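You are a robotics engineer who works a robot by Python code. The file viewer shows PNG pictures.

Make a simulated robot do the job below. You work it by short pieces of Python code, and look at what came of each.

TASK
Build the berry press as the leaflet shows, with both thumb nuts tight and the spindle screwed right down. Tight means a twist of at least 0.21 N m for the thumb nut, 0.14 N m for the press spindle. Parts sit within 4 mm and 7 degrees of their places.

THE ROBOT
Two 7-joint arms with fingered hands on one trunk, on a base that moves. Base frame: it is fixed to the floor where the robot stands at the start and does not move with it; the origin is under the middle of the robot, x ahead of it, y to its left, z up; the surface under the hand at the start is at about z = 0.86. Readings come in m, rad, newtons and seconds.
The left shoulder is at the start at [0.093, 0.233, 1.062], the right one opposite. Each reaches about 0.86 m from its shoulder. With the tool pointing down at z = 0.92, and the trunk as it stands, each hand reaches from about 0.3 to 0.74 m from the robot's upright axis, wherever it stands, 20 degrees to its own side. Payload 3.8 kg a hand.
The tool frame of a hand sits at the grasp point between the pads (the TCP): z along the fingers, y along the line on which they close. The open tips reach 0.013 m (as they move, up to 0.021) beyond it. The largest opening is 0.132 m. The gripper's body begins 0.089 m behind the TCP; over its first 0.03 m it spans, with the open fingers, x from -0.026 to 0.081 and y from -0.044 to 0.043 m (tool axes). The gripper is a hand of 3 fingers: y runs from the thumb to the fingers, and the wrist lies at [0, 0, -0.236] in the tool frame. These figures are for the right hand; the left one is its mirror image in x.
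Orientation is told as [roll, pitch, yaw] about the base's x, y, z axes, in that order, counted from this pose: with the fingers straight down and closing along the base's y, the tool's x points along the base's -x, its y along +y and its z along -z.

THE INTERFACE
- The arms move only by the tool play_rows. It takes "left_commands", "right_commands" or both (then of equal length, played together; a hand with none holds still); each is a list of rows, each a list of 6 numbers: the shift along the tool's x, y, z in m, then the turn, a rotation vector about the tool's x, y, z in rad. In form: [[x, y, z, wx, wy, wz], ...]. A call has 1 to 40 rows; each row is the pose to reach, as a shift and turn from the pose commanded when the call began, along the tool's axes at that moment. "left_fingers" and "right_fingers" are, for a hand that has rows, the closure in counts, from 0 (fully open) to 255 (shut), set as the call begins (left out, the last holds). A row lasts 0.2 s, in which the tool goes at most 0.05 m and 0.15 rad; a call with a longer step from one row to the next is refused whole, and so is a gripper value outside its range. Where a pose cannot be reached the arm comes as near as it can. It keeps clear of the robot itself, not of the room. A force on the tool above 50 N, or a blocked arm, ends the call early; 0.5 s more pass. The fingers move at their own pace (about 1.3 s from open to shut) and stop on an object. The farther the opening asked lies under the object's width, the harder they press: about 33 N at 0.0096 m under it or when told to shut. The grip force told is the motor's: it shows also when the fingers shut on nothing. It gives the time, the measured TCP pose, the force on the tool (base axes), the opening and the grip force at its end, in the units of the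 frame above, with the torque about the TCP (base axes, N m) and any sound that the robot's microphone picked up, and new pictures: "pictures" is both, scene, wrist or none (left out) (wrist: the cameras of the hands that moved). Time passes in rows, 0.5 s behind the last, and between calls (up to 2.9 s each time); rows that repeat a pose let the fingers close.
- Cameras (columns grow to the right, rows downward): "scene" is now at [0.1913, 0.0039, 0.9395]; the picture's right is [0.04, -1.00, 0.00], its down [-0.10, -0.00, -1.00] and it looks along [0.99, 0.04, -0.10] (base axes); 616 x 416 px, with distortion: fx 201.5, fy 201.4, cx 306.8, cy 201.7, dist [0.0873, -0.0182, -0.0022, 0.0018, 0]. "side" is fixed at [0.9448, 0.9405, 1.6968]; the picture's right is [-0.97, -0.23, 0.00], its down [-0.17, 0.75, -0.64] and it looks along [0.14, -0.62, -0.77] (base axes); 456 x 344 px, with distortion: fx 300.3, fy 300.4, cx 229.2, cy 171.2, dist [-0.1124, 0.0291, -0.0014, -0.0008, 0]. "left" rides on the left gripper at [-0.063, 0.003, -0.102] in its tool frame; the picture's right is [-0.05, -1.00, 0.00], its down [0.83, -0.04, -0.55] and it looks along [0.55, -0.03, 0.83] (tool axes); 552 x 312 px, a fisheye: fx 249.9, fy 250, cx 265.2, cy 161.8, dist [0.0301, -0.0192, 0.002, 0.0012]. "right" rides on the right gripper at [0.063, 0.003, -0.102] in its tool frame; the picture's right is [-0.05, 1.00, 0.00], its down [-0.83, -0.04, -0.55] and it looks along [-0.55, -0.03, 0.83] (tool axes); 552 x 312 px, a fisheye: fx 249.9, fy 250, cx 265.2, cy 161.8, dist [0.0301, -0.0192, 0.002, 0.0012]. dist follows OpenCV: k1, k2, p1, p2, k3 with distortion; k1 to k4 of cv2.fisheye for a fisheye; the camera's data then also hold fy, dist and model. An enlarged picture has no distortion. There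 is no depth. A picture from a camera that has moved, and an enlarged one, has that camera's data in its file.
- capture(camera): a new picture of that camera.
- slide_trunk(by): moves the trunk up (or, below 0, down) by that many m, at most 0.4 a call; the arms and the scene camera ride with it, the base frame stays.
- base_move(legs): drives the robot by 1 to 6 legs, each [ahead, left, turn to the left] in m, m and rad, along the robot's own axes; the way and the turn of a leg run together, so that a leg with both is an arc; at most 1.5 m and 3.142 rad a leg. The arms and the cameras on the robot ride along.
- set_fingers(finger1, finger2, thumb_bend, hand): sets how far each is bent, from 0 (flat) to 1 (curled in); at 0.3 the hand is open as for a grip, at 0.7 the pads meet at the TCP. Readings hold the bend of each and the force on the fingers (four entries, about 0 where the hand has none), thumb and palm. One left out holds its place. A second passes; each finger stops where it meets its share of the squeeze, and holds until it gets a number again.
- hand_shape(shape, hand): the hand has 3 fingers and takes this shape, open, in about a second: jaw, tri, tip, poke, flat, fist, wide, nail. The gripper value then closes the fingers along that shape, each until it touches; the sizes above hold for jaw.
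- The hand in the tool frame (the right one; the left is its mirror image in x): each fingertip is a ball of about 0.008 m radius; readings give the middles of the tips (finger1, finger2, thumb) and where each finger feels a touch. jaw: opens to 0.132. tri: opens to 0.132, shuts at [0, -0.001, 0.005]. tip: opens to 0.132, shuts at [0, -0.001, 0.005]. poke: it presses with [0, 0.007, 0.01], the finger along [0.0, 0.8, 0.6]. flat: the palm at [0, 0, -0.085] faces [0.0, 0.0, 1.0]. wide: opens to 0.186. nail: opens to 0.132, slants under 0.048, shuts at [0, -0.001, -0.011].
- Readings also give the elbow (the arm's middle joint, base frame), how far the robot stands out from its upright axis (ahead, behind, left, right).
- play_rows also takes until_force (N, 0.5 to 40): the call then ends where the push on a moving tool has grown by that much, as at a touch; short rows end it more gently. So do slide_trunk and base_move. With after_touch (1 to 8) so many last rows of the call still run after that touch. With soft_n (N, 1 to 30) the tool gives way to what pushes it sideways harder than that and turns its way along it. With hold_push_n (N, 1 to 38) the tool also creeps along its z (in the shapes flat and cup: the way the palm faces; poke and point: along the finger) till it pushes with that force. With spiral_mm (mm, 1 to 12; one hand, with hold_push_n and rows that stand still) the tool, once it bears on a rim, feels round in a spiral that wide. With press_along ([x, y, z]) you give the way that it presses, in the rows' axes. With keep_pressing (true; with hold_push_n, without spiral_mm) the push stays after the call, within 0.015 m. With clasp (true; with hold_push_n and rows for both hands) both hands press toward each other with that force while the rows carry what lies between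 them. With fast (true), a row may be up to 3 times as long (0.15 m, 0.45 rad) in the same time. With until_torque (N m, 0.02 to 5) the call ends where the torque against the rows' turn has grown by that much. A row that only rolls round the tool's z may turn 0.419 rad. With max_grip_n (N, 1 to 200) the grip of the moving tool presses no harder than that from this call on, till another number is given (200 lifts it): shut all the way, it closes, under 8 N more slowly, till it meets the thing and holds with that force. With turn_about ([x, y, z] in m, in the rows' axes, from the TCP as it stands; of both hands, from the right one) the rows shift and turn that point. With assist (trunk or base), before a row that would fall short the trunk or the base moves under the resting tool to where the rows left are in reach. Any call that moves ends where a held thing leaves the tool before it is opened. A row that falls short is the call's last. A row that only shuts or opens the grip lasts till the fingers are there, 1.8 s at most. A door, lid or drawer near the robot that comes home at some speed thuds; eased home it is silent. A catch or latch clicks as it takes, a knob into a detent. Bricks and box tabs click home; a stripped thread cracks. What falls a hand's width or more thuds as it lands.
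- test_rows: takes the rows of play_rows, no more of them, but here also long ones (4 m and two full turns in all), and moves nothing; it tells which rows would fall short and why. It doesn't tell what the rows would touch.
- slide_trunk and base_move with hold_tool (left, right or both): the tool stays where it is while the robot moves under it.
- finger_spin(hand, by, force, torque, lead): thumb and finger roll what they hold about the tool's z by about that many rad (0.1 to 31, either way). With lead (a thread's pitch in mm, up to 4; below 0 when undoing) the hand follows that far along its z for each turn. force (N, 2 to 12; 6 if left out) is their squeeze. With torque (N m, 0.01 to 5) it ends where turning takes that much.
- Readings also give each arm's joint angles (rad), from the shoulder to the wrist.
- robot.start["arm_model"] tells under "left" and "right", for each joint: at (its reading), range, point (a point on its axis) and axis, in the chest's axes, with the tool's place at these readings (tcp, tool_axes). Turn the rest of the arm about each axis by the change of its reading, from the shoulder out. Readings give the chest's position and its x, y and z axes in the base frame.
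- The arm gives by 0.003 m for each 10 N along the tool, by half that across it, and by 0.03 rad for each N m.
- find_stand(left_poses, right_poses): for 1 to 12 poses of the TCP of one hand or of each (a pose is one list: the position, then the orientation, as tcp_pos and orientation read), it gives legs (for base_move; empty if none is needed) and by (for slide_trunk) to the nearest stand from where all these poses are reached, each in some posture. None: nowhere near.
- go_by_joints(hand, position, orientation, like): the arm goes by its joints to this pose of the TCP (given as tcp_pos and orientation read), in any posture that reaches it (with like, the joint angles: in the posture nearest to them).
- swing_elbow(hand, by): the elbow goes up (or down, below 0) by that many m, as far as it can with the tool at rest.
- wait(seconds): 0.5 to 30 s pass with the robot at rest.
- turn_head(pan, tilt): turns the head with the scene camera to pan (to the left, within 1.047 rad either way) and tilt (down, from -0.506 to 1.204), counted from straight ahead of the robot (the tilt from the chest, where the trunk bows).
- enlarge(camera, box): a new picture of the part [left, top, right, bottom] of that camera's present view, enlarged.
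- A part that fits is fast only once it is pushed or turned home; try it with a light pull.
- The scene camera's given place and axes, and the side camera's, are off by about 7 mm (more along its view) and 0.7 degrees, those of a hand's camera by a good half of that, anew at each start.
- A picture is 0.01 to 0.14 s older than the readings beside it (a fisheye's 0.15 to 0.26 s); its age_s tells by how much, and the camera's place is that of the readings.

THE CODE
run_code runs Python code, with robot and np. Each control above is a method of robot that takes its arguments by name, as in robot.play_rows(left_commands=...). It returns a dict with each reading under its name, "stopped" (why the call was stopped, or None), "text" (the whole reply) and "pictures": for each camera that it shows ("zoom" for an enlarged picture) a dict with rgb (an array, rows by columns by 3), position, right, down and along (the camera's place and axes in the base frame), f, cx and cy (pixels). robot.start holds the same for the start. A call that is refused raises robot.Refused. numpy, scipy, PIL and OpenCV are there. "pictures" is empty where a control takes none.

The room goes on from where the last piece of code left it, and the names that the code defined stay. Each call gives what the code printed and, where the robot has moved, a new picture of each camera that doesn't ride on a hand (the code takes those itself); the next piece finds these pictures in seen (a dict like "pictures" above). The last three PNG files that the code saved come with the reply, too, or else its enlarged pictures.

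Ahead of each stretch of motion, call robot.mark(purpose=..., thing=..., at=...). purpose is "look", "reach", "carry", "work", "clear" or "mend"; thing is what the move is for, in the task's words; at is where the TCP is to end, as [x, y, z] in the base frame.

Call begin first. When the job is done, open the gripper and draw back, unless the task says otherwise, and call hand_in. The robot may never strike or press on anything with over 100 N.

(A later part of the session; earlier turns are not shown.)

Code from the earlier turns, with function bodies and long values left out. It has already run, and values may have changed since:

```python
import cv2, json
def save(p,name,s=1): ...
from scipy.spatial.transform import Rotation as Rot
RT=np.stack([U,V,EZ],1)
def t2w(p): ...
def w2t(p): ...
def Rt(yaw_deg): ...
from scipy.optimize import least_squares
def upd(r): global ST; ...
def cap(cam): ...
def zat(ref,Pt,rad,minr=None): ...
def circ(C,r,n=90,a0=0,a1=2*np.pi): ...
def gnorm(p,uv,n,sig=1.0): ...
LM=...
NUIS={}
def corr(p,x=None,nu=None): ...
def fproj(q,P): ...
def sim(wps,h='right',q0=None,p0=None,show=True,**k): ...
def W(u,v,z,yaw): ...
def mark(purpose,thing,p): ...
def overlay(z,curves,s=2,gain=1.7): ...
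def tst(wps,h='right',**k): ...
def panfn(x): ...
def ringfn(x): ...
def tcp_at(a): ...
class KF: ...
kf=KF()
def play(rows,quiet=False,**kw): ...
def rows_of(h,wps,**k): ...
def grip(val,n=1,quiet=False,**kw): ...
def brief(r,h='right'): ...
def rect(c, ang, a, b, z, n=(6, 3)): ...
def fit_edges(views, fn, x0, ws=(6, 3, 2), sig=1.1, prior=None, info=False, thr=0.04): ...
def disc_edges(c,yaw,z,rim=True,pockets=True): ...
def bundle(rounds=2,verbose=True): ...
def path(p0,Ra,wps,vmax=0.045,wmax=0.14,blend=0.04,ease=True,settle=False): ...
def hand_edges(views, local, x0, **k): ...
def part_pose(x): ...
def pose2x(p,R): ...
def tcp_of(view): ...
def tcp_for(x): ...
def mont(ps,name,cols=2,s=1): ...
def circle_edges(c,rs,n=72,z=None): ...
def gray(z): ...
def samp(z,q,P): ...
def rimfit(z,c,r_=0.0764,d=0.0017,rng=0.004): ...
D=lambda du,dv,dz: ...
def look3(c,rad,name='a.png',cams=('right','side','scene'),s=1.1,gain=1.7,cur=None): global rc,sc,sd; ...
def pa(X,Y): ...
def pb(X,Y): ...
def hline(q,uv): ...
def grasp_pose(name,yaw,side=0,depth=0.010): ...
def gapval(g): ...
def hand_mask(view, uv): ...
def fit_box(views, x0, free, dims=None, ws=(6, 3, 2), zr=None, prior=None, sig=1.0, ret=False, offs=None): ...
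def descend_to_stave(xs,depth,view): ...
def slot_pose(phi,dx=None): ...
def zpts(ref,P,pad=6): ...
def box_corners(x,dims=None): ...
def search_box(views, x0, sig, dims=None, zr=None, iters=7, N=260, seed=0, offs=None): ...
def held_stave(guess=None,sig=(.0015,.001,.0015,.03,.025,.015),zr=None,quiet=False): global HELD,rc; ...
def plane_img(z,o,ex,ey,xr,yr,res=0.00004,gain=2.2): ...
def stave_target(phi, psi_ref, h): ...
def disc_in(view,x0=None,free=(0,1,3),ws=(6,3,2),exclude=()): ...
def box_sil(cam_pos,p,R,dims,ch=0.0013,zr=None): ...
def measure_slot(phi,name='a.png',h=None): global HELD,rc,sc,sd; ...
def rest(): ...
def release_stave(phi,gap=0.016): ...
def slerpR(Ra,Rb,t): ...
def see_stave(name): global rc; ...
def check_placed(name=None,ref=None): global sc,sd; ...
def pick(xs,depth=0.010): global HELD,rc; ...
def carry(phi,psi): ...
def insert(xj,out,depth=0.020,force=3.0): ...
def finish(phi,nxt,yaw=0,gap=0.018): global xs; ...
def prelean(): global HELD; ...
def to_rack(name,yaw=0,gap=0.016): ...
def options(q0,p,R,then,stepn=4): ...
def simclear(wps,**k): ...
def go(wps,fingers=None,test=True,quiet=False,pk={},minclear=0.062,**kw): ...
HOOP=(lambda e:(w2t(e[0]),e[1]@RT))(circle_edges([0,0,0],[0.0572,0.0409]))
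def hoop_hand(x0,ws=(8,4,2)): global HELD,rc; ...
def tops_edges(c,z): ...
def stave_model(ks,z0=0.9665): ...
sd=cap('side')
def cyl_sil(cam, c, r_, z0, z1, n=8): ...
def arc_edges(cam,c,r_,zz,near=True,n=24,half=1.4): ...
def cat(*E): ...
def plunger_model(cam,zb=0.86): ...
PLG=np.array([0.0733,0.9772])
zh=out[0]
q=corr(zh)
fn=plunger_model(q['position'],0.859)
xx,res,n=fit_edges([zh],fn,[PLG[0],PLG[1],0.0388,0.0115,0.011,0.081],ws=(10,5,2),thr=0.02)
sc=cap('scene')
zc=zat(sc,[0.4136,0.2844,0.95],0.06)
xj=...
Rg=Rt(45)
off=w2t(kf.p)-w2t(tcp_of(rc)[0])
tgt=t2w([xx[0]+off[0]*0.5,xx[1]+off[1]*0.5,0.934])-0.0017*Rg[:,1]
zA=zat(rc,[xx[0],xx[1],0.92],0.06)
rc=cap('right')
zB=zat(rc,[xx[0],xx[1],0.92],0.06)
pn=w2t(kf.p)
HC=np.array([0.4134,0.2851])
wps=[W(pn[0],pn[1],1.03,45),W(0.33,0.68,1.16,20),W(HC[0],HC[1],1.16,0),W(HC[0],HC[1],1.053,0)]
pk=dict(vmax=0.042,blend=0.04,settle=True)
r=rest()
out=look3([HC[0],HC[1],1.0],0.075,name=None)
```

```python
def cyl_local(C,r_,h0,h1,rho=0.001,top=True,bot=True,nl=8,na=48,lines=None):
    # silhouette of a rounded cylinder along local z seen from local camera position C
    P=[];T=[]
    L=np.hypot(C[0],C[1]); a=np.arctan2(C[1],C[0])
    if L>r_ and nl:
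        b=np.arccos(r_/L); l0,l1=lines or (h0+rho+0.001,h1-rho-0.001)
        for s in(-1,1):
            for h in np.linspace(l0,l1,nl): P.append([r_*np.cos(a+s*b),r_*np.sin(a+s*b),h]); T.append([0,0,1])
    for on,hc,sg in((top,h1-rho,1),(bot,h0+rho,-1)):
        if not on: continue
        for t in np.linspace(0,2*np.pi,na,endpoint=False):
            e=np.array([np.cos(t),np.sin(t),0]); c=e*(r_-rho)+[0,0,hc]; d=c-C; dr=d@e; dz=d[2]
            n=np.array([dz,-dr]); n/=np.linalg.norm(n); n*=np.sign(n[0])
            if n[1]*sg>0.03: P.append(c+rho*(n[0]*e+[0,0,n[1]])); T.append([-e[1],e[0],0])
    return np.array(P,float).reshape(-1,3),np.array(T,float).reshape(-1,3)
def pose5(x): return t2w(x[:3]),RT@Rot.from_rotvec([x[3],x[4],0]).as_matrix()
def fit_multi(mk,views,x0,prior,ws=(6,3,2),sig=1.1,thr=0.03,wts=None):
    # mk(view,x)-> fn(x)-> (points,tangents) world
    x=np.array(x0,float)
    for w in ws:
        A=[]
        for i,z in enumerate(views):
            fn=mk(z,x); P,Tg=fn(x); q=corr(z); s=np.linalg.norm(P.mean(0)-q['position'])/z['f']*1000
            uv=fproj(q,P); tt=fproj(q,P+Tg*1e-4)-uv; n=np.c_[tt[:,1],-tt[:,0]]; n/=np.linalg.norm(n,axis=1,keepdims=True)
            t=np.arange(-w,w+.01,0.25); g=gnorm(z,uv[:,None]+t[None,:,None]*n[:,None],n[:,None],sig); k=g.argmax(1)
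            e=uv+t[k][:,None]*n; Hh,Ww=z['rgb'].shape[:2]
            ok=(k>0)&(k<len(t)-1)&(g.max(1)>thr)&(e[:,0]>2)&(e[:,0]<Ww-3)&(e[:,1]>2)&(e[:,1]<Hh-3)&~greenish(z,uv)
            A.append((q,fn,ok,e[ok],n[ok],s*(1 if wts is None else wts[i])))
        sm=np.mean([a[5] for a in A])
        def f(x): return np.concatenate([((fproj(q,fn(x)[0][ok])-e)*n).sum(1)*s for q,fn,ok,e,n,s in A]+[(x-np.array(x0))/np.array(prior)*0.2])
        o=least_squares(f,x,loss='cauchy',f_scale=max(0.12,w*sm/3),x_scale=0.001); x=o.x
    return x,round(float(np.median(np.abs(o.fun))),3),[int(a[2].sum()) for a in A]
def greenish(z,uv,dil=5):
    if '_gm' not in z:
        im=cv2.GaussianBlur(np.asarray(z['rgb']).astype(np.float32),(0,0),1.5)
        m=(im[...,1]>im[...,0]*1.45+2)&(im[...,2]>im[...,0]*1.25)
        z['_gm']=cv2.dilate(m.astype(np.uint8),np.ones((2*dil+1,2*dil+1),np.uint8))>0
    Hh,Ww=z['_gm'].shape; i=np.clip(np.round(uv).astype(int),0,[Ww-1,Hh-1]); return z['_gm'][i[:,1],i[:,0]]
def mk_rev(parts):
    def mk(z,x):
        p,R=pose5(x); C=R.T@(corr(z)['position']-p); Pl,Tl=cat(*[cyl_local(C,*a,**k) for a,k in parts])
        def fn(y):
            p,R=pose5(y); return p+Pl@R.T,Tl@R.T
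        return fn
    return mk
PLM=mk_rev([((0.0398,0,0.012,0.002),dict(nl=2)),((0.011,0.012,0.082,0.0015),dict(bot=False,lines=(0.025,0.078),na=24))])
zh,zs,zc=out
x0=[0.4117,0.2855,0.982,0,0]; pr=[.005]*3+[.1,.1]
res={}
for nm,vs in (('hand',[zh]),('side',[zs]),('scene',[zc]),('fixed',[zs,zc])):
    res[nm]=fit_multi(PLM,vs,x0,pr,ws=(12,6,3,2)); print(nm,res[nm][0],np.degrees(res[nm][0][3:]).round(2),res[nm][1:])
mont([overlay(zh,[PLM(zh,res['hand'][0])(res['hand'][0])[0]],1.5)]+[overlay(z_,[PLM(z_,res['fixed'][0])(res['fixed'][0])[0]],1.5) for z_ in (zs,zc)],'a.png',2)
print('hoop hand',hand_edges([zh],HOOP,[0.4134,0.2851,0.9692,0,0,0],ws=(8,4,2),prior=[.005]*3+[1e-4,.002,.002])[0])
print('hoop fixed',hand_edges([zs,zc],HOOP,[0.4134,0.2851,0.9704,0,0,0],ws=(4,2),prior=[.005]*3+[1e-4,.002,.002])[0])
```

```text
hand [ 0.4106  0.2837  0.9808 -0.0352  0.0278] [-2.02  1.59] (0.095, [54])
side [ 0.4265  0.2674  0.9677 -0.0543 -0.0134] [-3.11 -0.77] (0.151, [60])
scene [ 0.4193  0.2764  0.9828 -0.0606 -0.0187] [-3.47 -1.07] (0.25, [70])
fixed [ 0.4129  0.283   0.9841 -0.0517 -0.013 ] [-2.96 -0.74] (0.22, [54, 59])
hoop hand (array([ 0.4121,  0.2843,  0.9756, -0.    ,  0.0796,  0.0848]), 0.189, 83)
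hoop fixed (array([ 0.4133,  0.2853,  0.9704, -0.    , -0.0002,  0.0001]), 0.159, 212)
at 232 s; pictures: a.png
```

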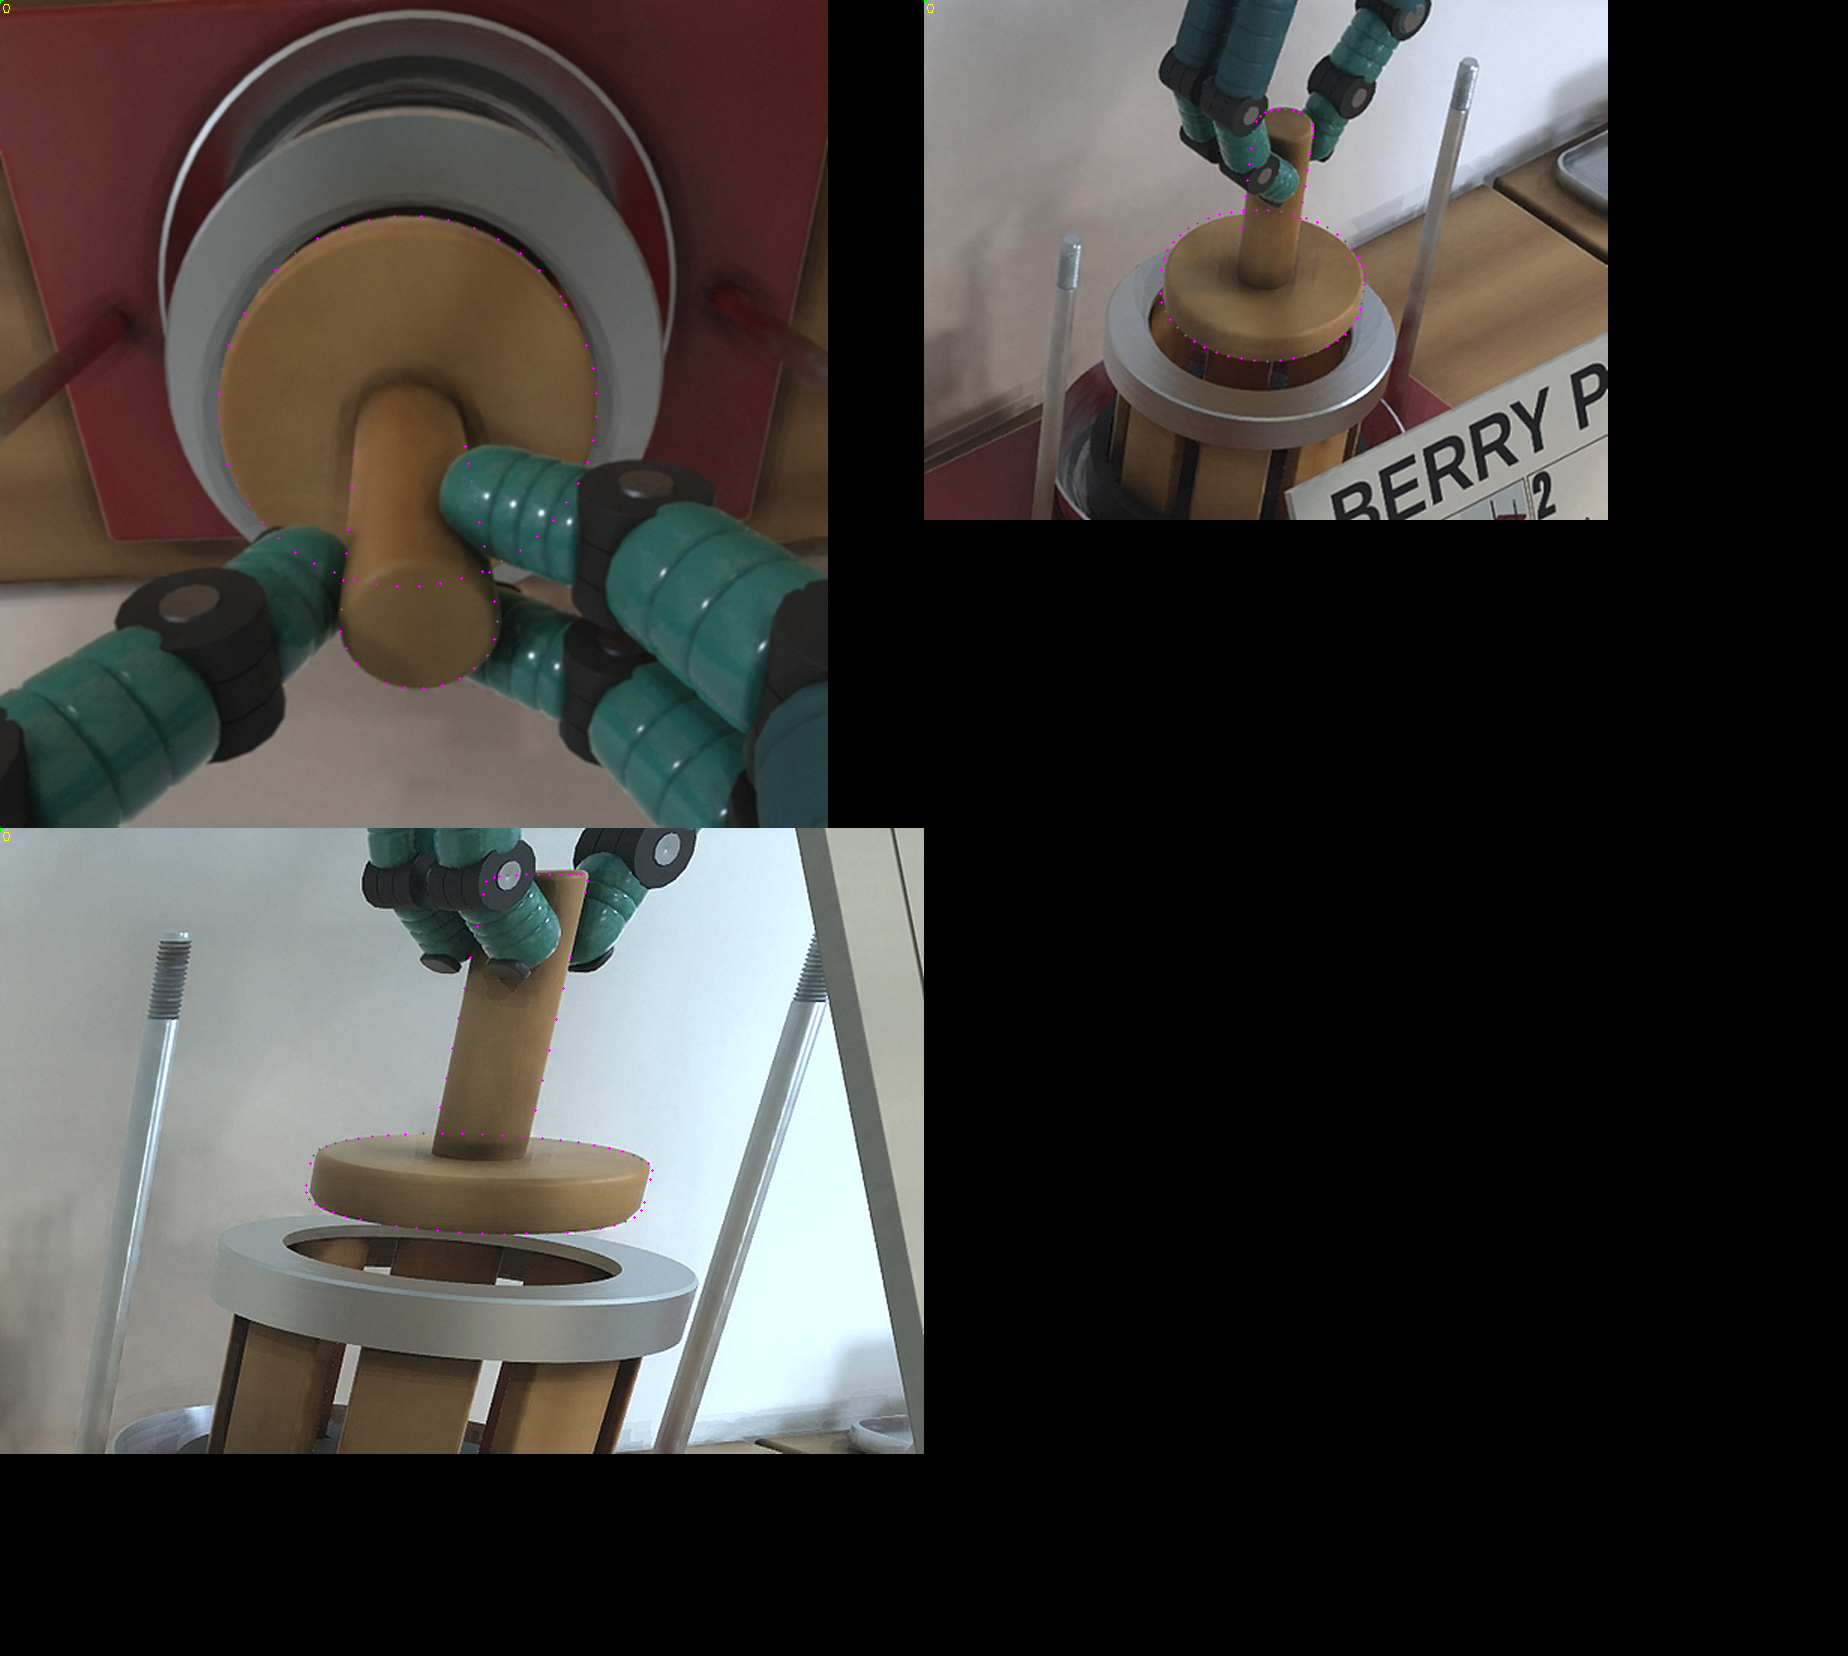

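```python
HOOPX=np.array([0.4134,0.2852,0.9704])
def align_view(z,PT_,ws=(8,4,2),prior=(.0015,)*3):
    # shift of the view so that known edges (world points, tangents) match; stored as the view's nuisance
    NUIS.pop(z['key'],None)
    mk=lambda v,x:(lambda y:(PT_[0]+y,PT_[1]))
    d,res,n=fit_multi(mk,[z],[0,0,0],prior,ws=ws)
    NUIS[z['key']]=np.r_[-z['Rc'].T@d,0,0,0]; return (d@RT*1000).round(2),res,n
def arcT(c,r_,a0,a1,n=30):
    t=np.radians(np.linspace(a0,a1,n)); return t2w(np.c_[c[0]+r_*np.cos(t),c[1]+r_*np.sin(t),np.full(n,c[2])]),np.c_[-np.sin(t),np.cos(t),0*t]@RT.T
print(np.unique(np.round(np.hypot(HOOP[0][:,0],HOOP[0][:,1]),4)),np.unique(HOOP[0][:,2]))
E=cat(arcT(HOOPX-[0,0,0.0005],0.0575,60,125,20),arcT(HOOPX-[0,0,0.0005],0.0575,235,310,20),arcT(HOOPX,0.0409,145,215,20),arcT([0.4135,0.2855,0.905],0.0768,100,260,40))
print(align_view(zh,E))
def PLM2(z,x):
    def loc(y,C): return cat(cyl_local(C,y[5],0,y[6],0.0015,nl=2),cyl_local(C,0.011,0.012,y[7],0.001,bot=False,lines=(0.025,0.078),na=24))
    p,R=pose5(x); C=R.T@(corr(z)['position']-p); Pl,Tl=loc(x,C); rr=np.hypot(Pl[:,0],Pl[:,1]); big=rr>0.02; up=big&(Pl[:,2]>0.006); top=(~big)&(Pl[:,2]>0.079)
    def fn(y):
        p,R=pose5(y); Q=Pl.copy(); Q[big,:2]*=(1+(y[5]-x[5])/rr[big])[:,None]; Q[up,2]+=y[6]-x[6]; Q[top,2]+=y[7]-x[7]; return p+Q@R.T,Tl@R.T
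    return fn
xp,rs_,n=fit_multi(PLM2,[zh,zs,zc],[0.4125,0.2835,0.984,-0.04,0,0.039,0.012,0.082],[.005]*3+[.1,.1,.002,.002,.002],ws=(8,4,2)); print(xp,np.degrees(xp[3:5]),rs_,n)
mont([overlay(z_,[PLM2(z_,xp)(xp)[0]]+([E[0]] if z_ is zh else []),1.5) for z_ in (zh,zs,zc)],'a.png',2)
```

```text
[0.0409 0.0572] [0.]
(array([-1.87, -0.36,  0.45]), 0.114, [92])
[ 0.4112  0.2843  0.9838 -0.043  -0.0006  0.0387  0.0131  0.0831] [-2.4662 -0.0326] 0.206 [51, 65, 70]
at 232 s; pictures: a.png
```

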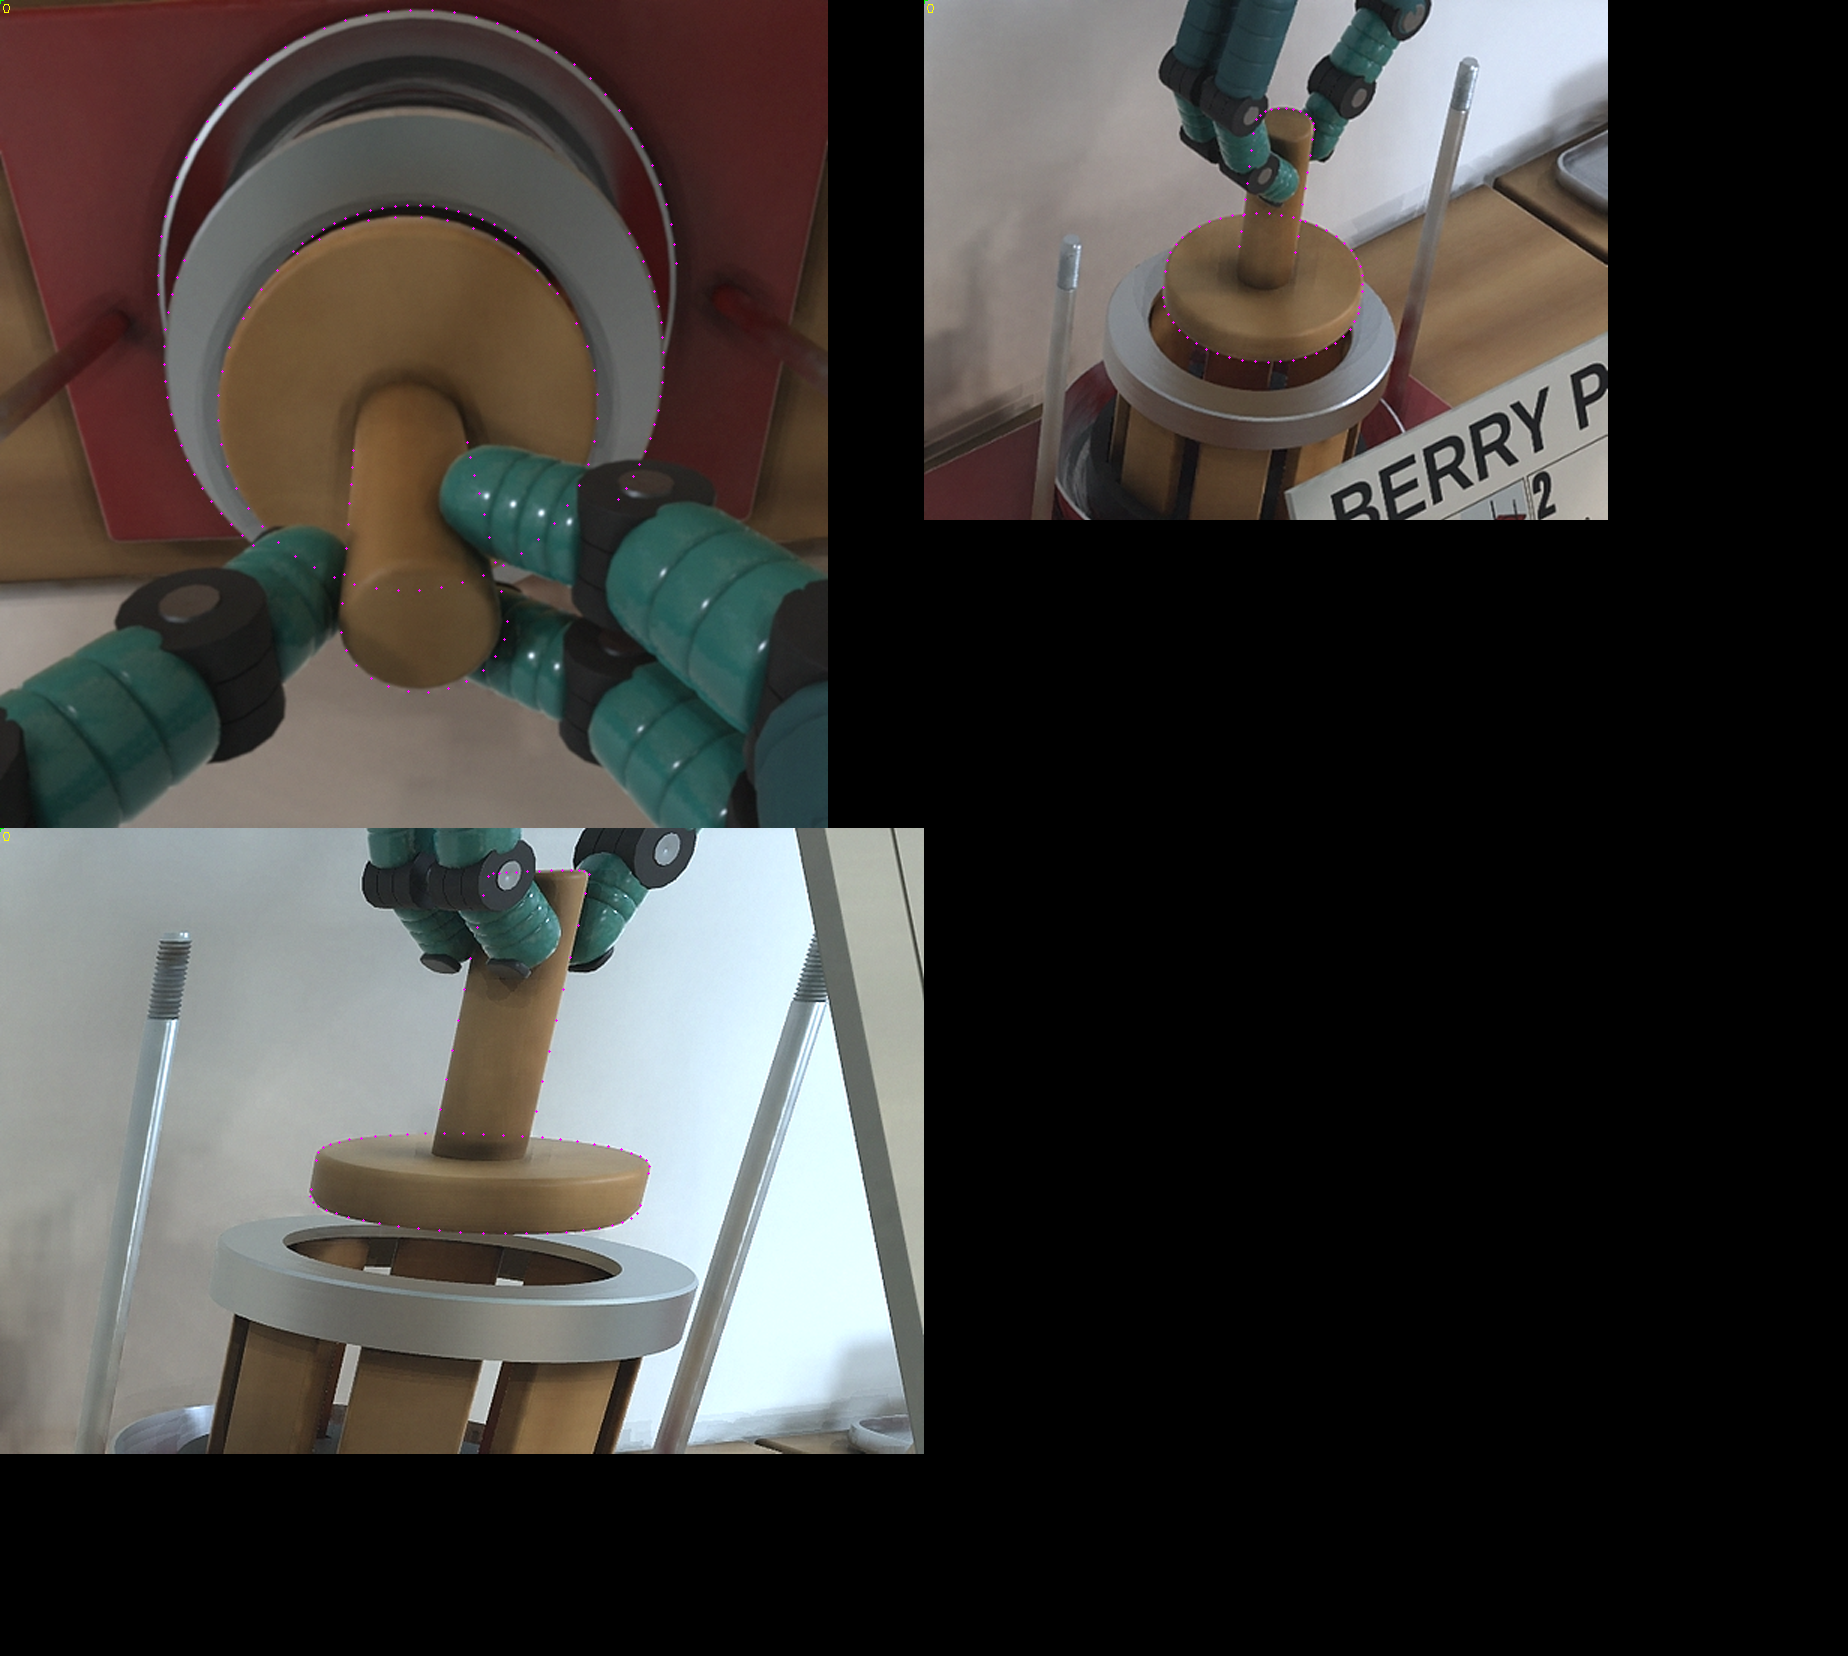

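```python
def relmove(xc,xd,base=None):
    pc,Rc_=pose5(xc); pd,Rd=pose5(xd); p,R=base or (kf.p,kf.R); Dm=Rd@Rc_.T
    return (pd+Dm@(p-pc),Dm@R)
xc=np.array([0.4116,0.2840,0.984,-0.044,-0.003])
wps=[relmove(xc,[0.4135,0.2849,0.976,0,0]),relmove(xc,[0.4135,0.2847,0.9025,0,0])]
print([w2t(w[0]) for w in wps])
r=go(wps,pk=dict(vmax=0.005,wmax=0.025,blend=0.001,ease=False,settle=True),until_force=3)
out=look3([HC[0],HC[1],0.95],0.07,name=None)
mont([overlay(o,[],1.3) for o in out],'a.png',3)
```

```text
[array([0.4145, 0.2834, 1.0472]), array([0.4145, 0.2832, 0.9737])]
t=235.7 tcp [0.4137 0.2844 0.9756] ori [ 2.5 -0.1 -0. ] F [0.4 0.4 1.4] Tq [-0.03  0.04  0.  ] gap 0.0141 grip 12.1 elb z 1.282 q7 -1.24 leaf 0.130
   cmdT [0.4144 0.2834 0.9742] innov mm [-0.8  1.2  1.9] mrad [ 1.8 -5.9  0.5]
at 236 s; pictures: scene, side, a.png
```

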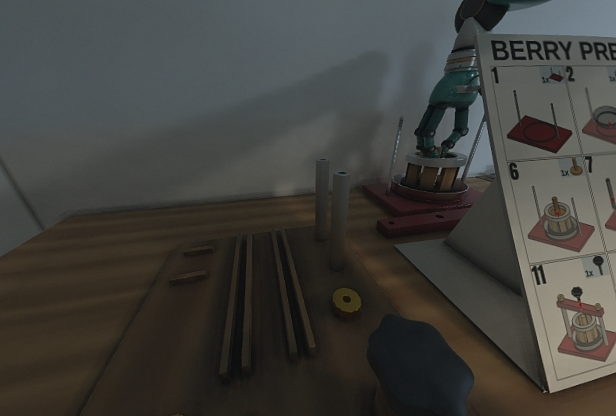

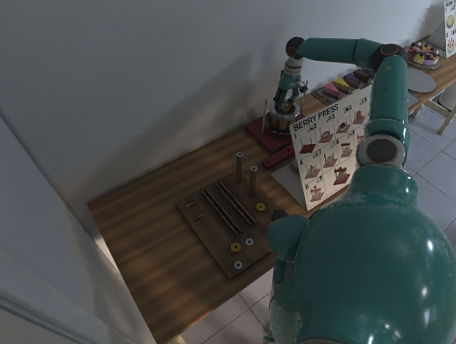

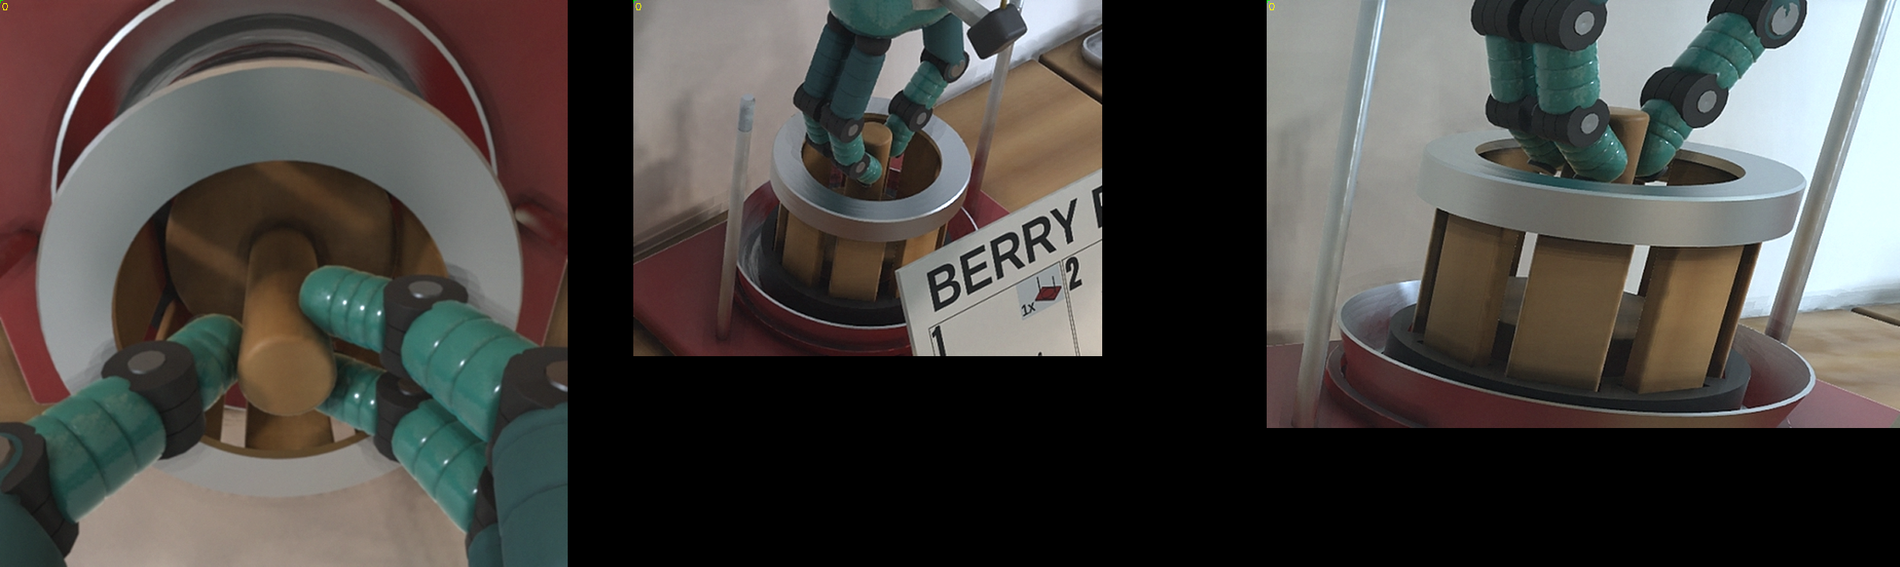

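```python
mark('clear','plunger',[0.4137,0.2844,1.09])
pn=w2t(kf.p); sB=LM['slvB'][0]; sA=LM['slvA'][0]
wps=[W(pn[0],pn[1],1.10,0),W(0.36,0.47,1.10,0),W(sB[0],sB[1]-0.001,1.09,0),W(sB[0],sB[1]-0.001,1.025,0)]
pk=dict(vmax=0.042,blend=0.035,settle=True); print(tst(wps,**pk)); qe=sim(wps+[W(sB[0],sB[1],0.99,0)],**pk)
qe2=sim([W(sB[0],sB[1],1.2,0),W(0.4136,0.1851,1.2,0),W(0.4136,0.1851,1.0,0)],q0=qe)
qe3=sim([W(0.4136,0.1851,1.12,0),W(0.36,0.47,1.11,0),W(sA[0],sA[1],1.09,0),W(sA[0],sA[1],0.99,0)],q0=qe2)
r=grip(gapval(0.028))
assert r['right_gripper_force']<8
mark('reach','sleeve',[sB[0],sB[1],0.993])
r=go(wps,pk=pk); r=rest(); print(r['right_fingertips'])
out=look3([sB[0],sB[1],0.99],0.045,name=None)
sc=cap('scene'); sd=cap('side'); zc=zat(sc,[0.4136,0.2844,0.95],0.06); zs=zat(sd,[0.4136,0.2844,0.95],0.06)
cur=[circ(sB,0.01),circ(sB,0.0046)]
mont([overlay(o,cur,1.3) for o in out],'a.png',3); mont([overlay(zc,[],1.5),overlay(zs,[],2)],'b.png',2)
```

```text
every row is in reach
sim: min clear 0.123 end clear 0.128 maxerr 0.0000 elbow z 1.277 [ 1.63  1.42 -1.48  2.05  1.75 -1.38 -0.14]
sim: min clear 0.129 end clear 0.139 maxerr 0.0001 elbow z 1.283 [ 1.44  1.88 -1.67  1.21  1.98 -1.37 -1.52]
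sim: min clear 0.090 end clear 0.111 maxerr 0.0000 elbow z 1.283 [ 1.66  1.45 -1.47  2.3   1.74 -1.36  0.08]
grip: stop None gap 0.0288 N 0.1 tips [[0.0112, 0.0215, 0.0053], [-0.012, 0.0216, 0.005], [-0.0003, -0.0231, 0.0036]] ff [0.0, 0.0, 0.0, 0.1, 0.0, 0.0] bend [0.61, 0.62, 0.61] F [0.4 0.9 1. ]
t=240.7 tcp [0.2894 0.5942 1.0235] ori [ 0.1  0.1 -0.1] F [ 0.3 -0.2 -0.2] Tq [ 0.01 -0.01  0.02] gap 0.0288 grip 0.1 elb z 1.290 q7 -0.15 leaf 0.137
   cmdT [0.2907 0.5919 1.0248] innov mm [-1.5  2.7 -1.5] mrad [ 1.   1.  -2.5]
[[0.0112, 0.0215, 0.0053], [-0.012, 0.0216, 0.005], [-0.0003, -0.0231, 0.0036]]
at 241 s; pictures: scene, side, a.png, b.png
```

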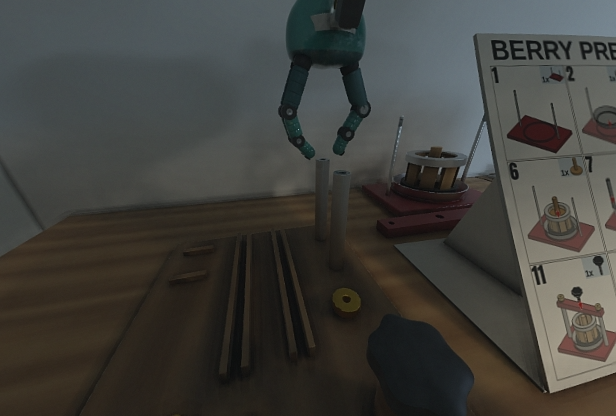

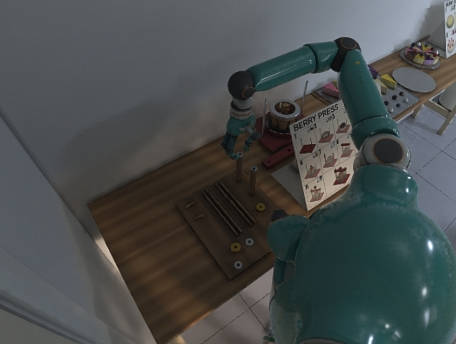

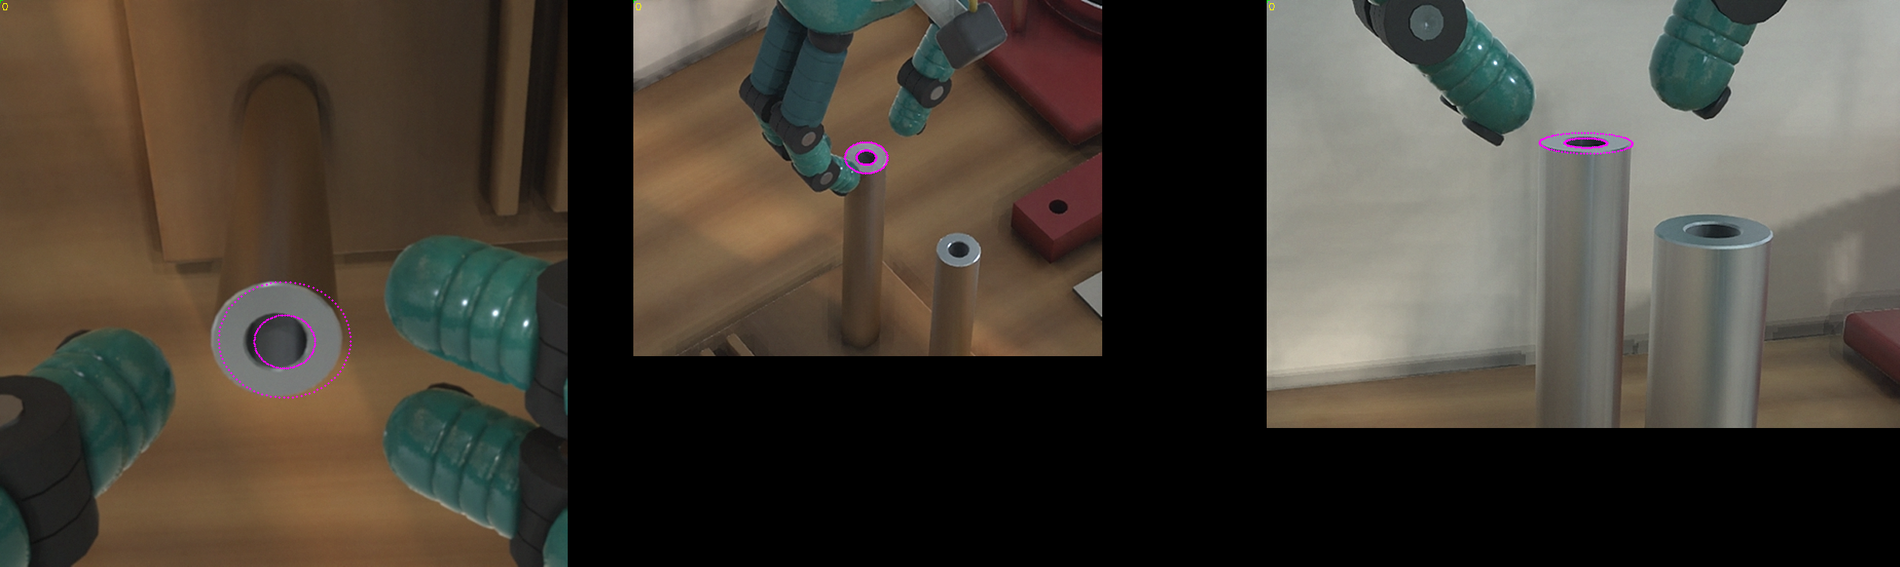

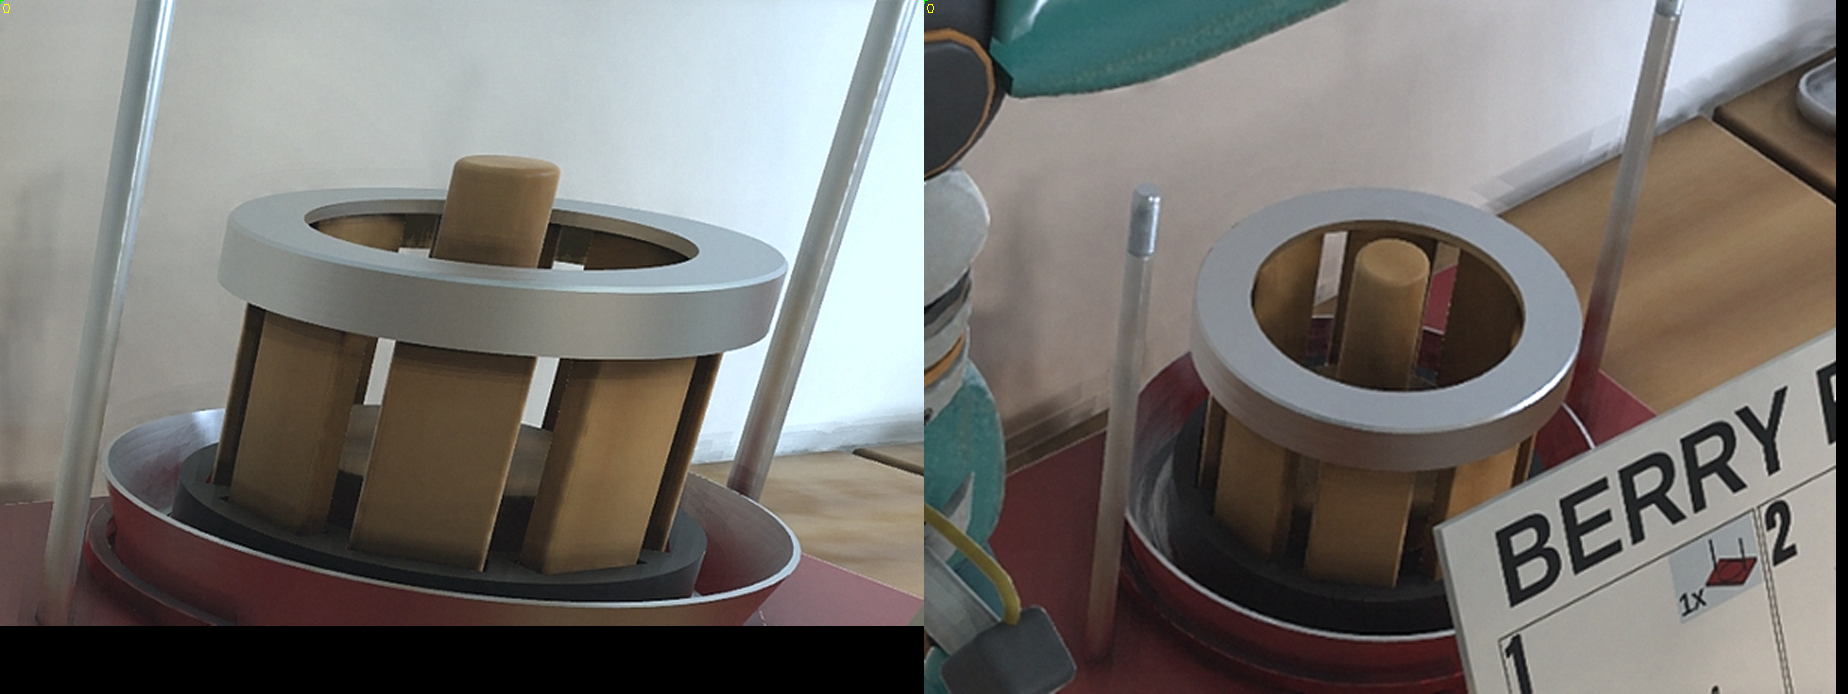

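```python
HM=mk_rev([((0.011,0.012,0.082,0.001),dict(bot=False,lines=(0.068,0.080),nl=5,na=32))])
xpl=fit_multi(HM,[zs,zc],[0.4135,0.2847,0.903,0,0],[.005,.005,.005,.001,.001],ws=(8,4,2)); print('plunger',xpl)
def circ_in(z,c,rs,zfix=True,ws=(12,6,3,2)):
    def mk(v,x): return lambda y: circle_edges(y,rs,48)
    return fit_multi(mk,[z],c,[.005,.005,.0003 if zfix else .005],ws=ws)
cs=circ_in(out[0],sB-[0,0,0.0006],[0.0098,0.0046]); pv,Rv=tcp_of(out[0]); print(cs,'view tcp',w2t(pv))
def aim(c,view,loc,R=None,dz=0):
    # commanded pose that brings world point c (as seen in this hand view) to the tool point loc
    pv,Rv=tcp_of(view); R=Rv if R is None else R
    return (kf.p+(c-R@np.array(loc))-pv+[0,0,dz],R)
tg=aim(t2w(cs[0]),out[0],[0,0.001,-0.018],Rt(0)); print(w2t(tg[0]))
r=go([(tg[0]+[0,0,0.028],tg[1]),tg],pk=dict(vmax=0.012,blend=0.004,settle=True))
r=grip(gapval(0.004),max_grip_n=13); print(r['right_touch'])
out=look3([sB[0],sB[1],0.95],0.075,name=None)
mont([overlay(o,[],1.3) for o in out],'a.png',3)
```

```text
plunger (array([ 0.4134,  0.2857,  0.9045, -0.0001, -0.0001]), 0.152, [26, 27])
(array([0.2896, 0.5913, 1.0073]), 0.041, [95]) view tcp [0.2896 0.5929 1.0241]
[0.2905 0.5896 0.9898]
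t=242.5 tcp [0.2907 0.5906 0.9893] ori [-0.1  0.  -0. ] F [-0.7 -0.1 -0.2] Tq [ 0.02  0.02 -0.02] gap 0.0288 grip 0.0 elb z 1.276 q7 -0.14 leaf 0.128
   cmdT [0.2905 0.5897 0.9897] innov mm [ 0.2  1.  -0.5] mrad [-1.   0.  -0.5]
grip: stop None gap 0.0138 N 10.8 tips [[0.0122, 0.0093, 0.0039], [-0.0115, 0.0144, 0.0044], [0.0008, -0.0128, 0.0025]] ff [3.5, 7.7, 0.0, 0.1, 9.2, 0.0] bend [0.7, 0.66, 0.66] F [0.1 0.5 0.5]
[[0.0059, 0.0078, 0.0037], [-0.0086, 0.0102, 0.005], [-0.0017, -0.0066, 0.0033]]
at 244 s; pictures: scene, side, a.png
```

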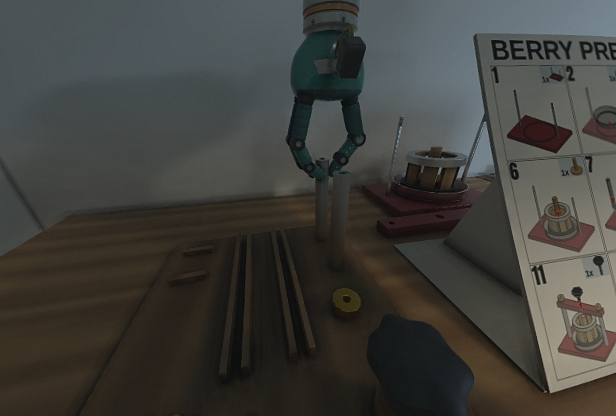

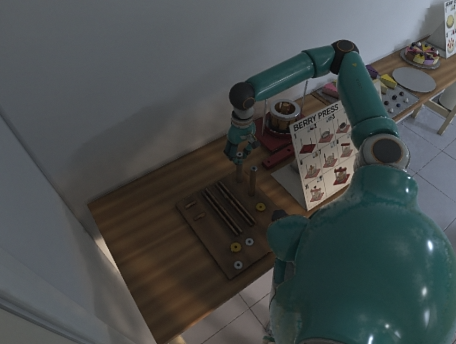

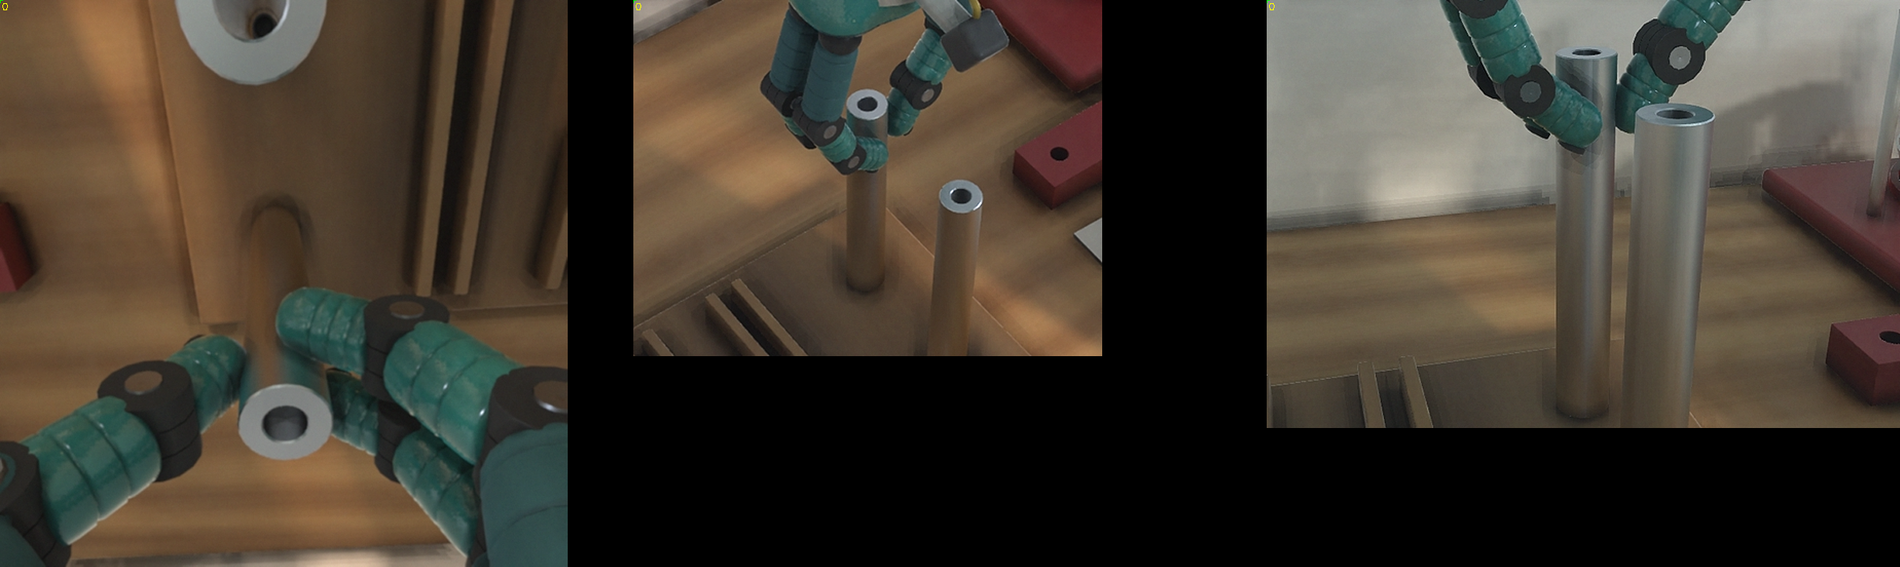

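```python
RODL=np.array([0.4151,0.3866,1.054]); RODR=np.array([0.4136,0.1851,1.0534])
pn=w2t(kf.p)
mark('carry','sleeve',[RODR[0],RODR[1],1.0])
wps=[W(pn[0],pn[1],1.10,0),W(0.35,0.49,1.205,0),W(RODR[0],RODR[1]+0.001,1.205,0),W(RODR[0],RODR[1]+0.001,1.183,0)]
pk=dict(vmax=0.04,blend=0.035,settle=True); sim(wps,**pk)
r=go(wps,pk=pk); r=rest(); print(r['right_mean force'],r['right_touch'],r['right_fingertips'],r['right_finger forces'])
out=look3([RODR[0],RODR[1],1.11],0.1,name=None)
mont([overlay(o,[],1.3) for o in out],'a.png',3)
out2=look3([RODR[0],RODR[1],1.06],0.02,name=None)
mont([overlay(o,[],1.3) for o in out2],'b.png',3)
```

```text
sim: min clear 0.124 end clear 0.192 maxerr 0.0001 elbow z 1.309 [ 1.81  1.79 -1.44  0.91  1.68 -1.94 -1.59]
t=248.3 tcp [0.416  0.189  1.1832] ori [-0.1  0.  -0. ] F [-0.  -1.5 -1.1] Tq [-0.01 -0.01  0.01] gap 0.0122 grip 13.3 elb z 1.307 q7 -1.59 leaf 0.190
   cmdT [0.4141 0.1866 1.1832] innov mm [2.4 3.1 0.5] mrad [-1.   0.  -0.5]
[0.19, 0.03, -0.82] [[0.0062, 0.0076, 0.0038], [-0.0092, 0.0104, 0.0042], [-0.0024, -0.0078, 0.0026]] [[0.0118, 0.0105, 0.0043], [-0.0115, 0.0144, 0.0044], [0.0008, -0.0128, 0.0025]] [2.9, 9.3, 0.0, 0.1, 10.4, 0.0]
at 249 s; pictures: scene, side, a.png, b.png
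```

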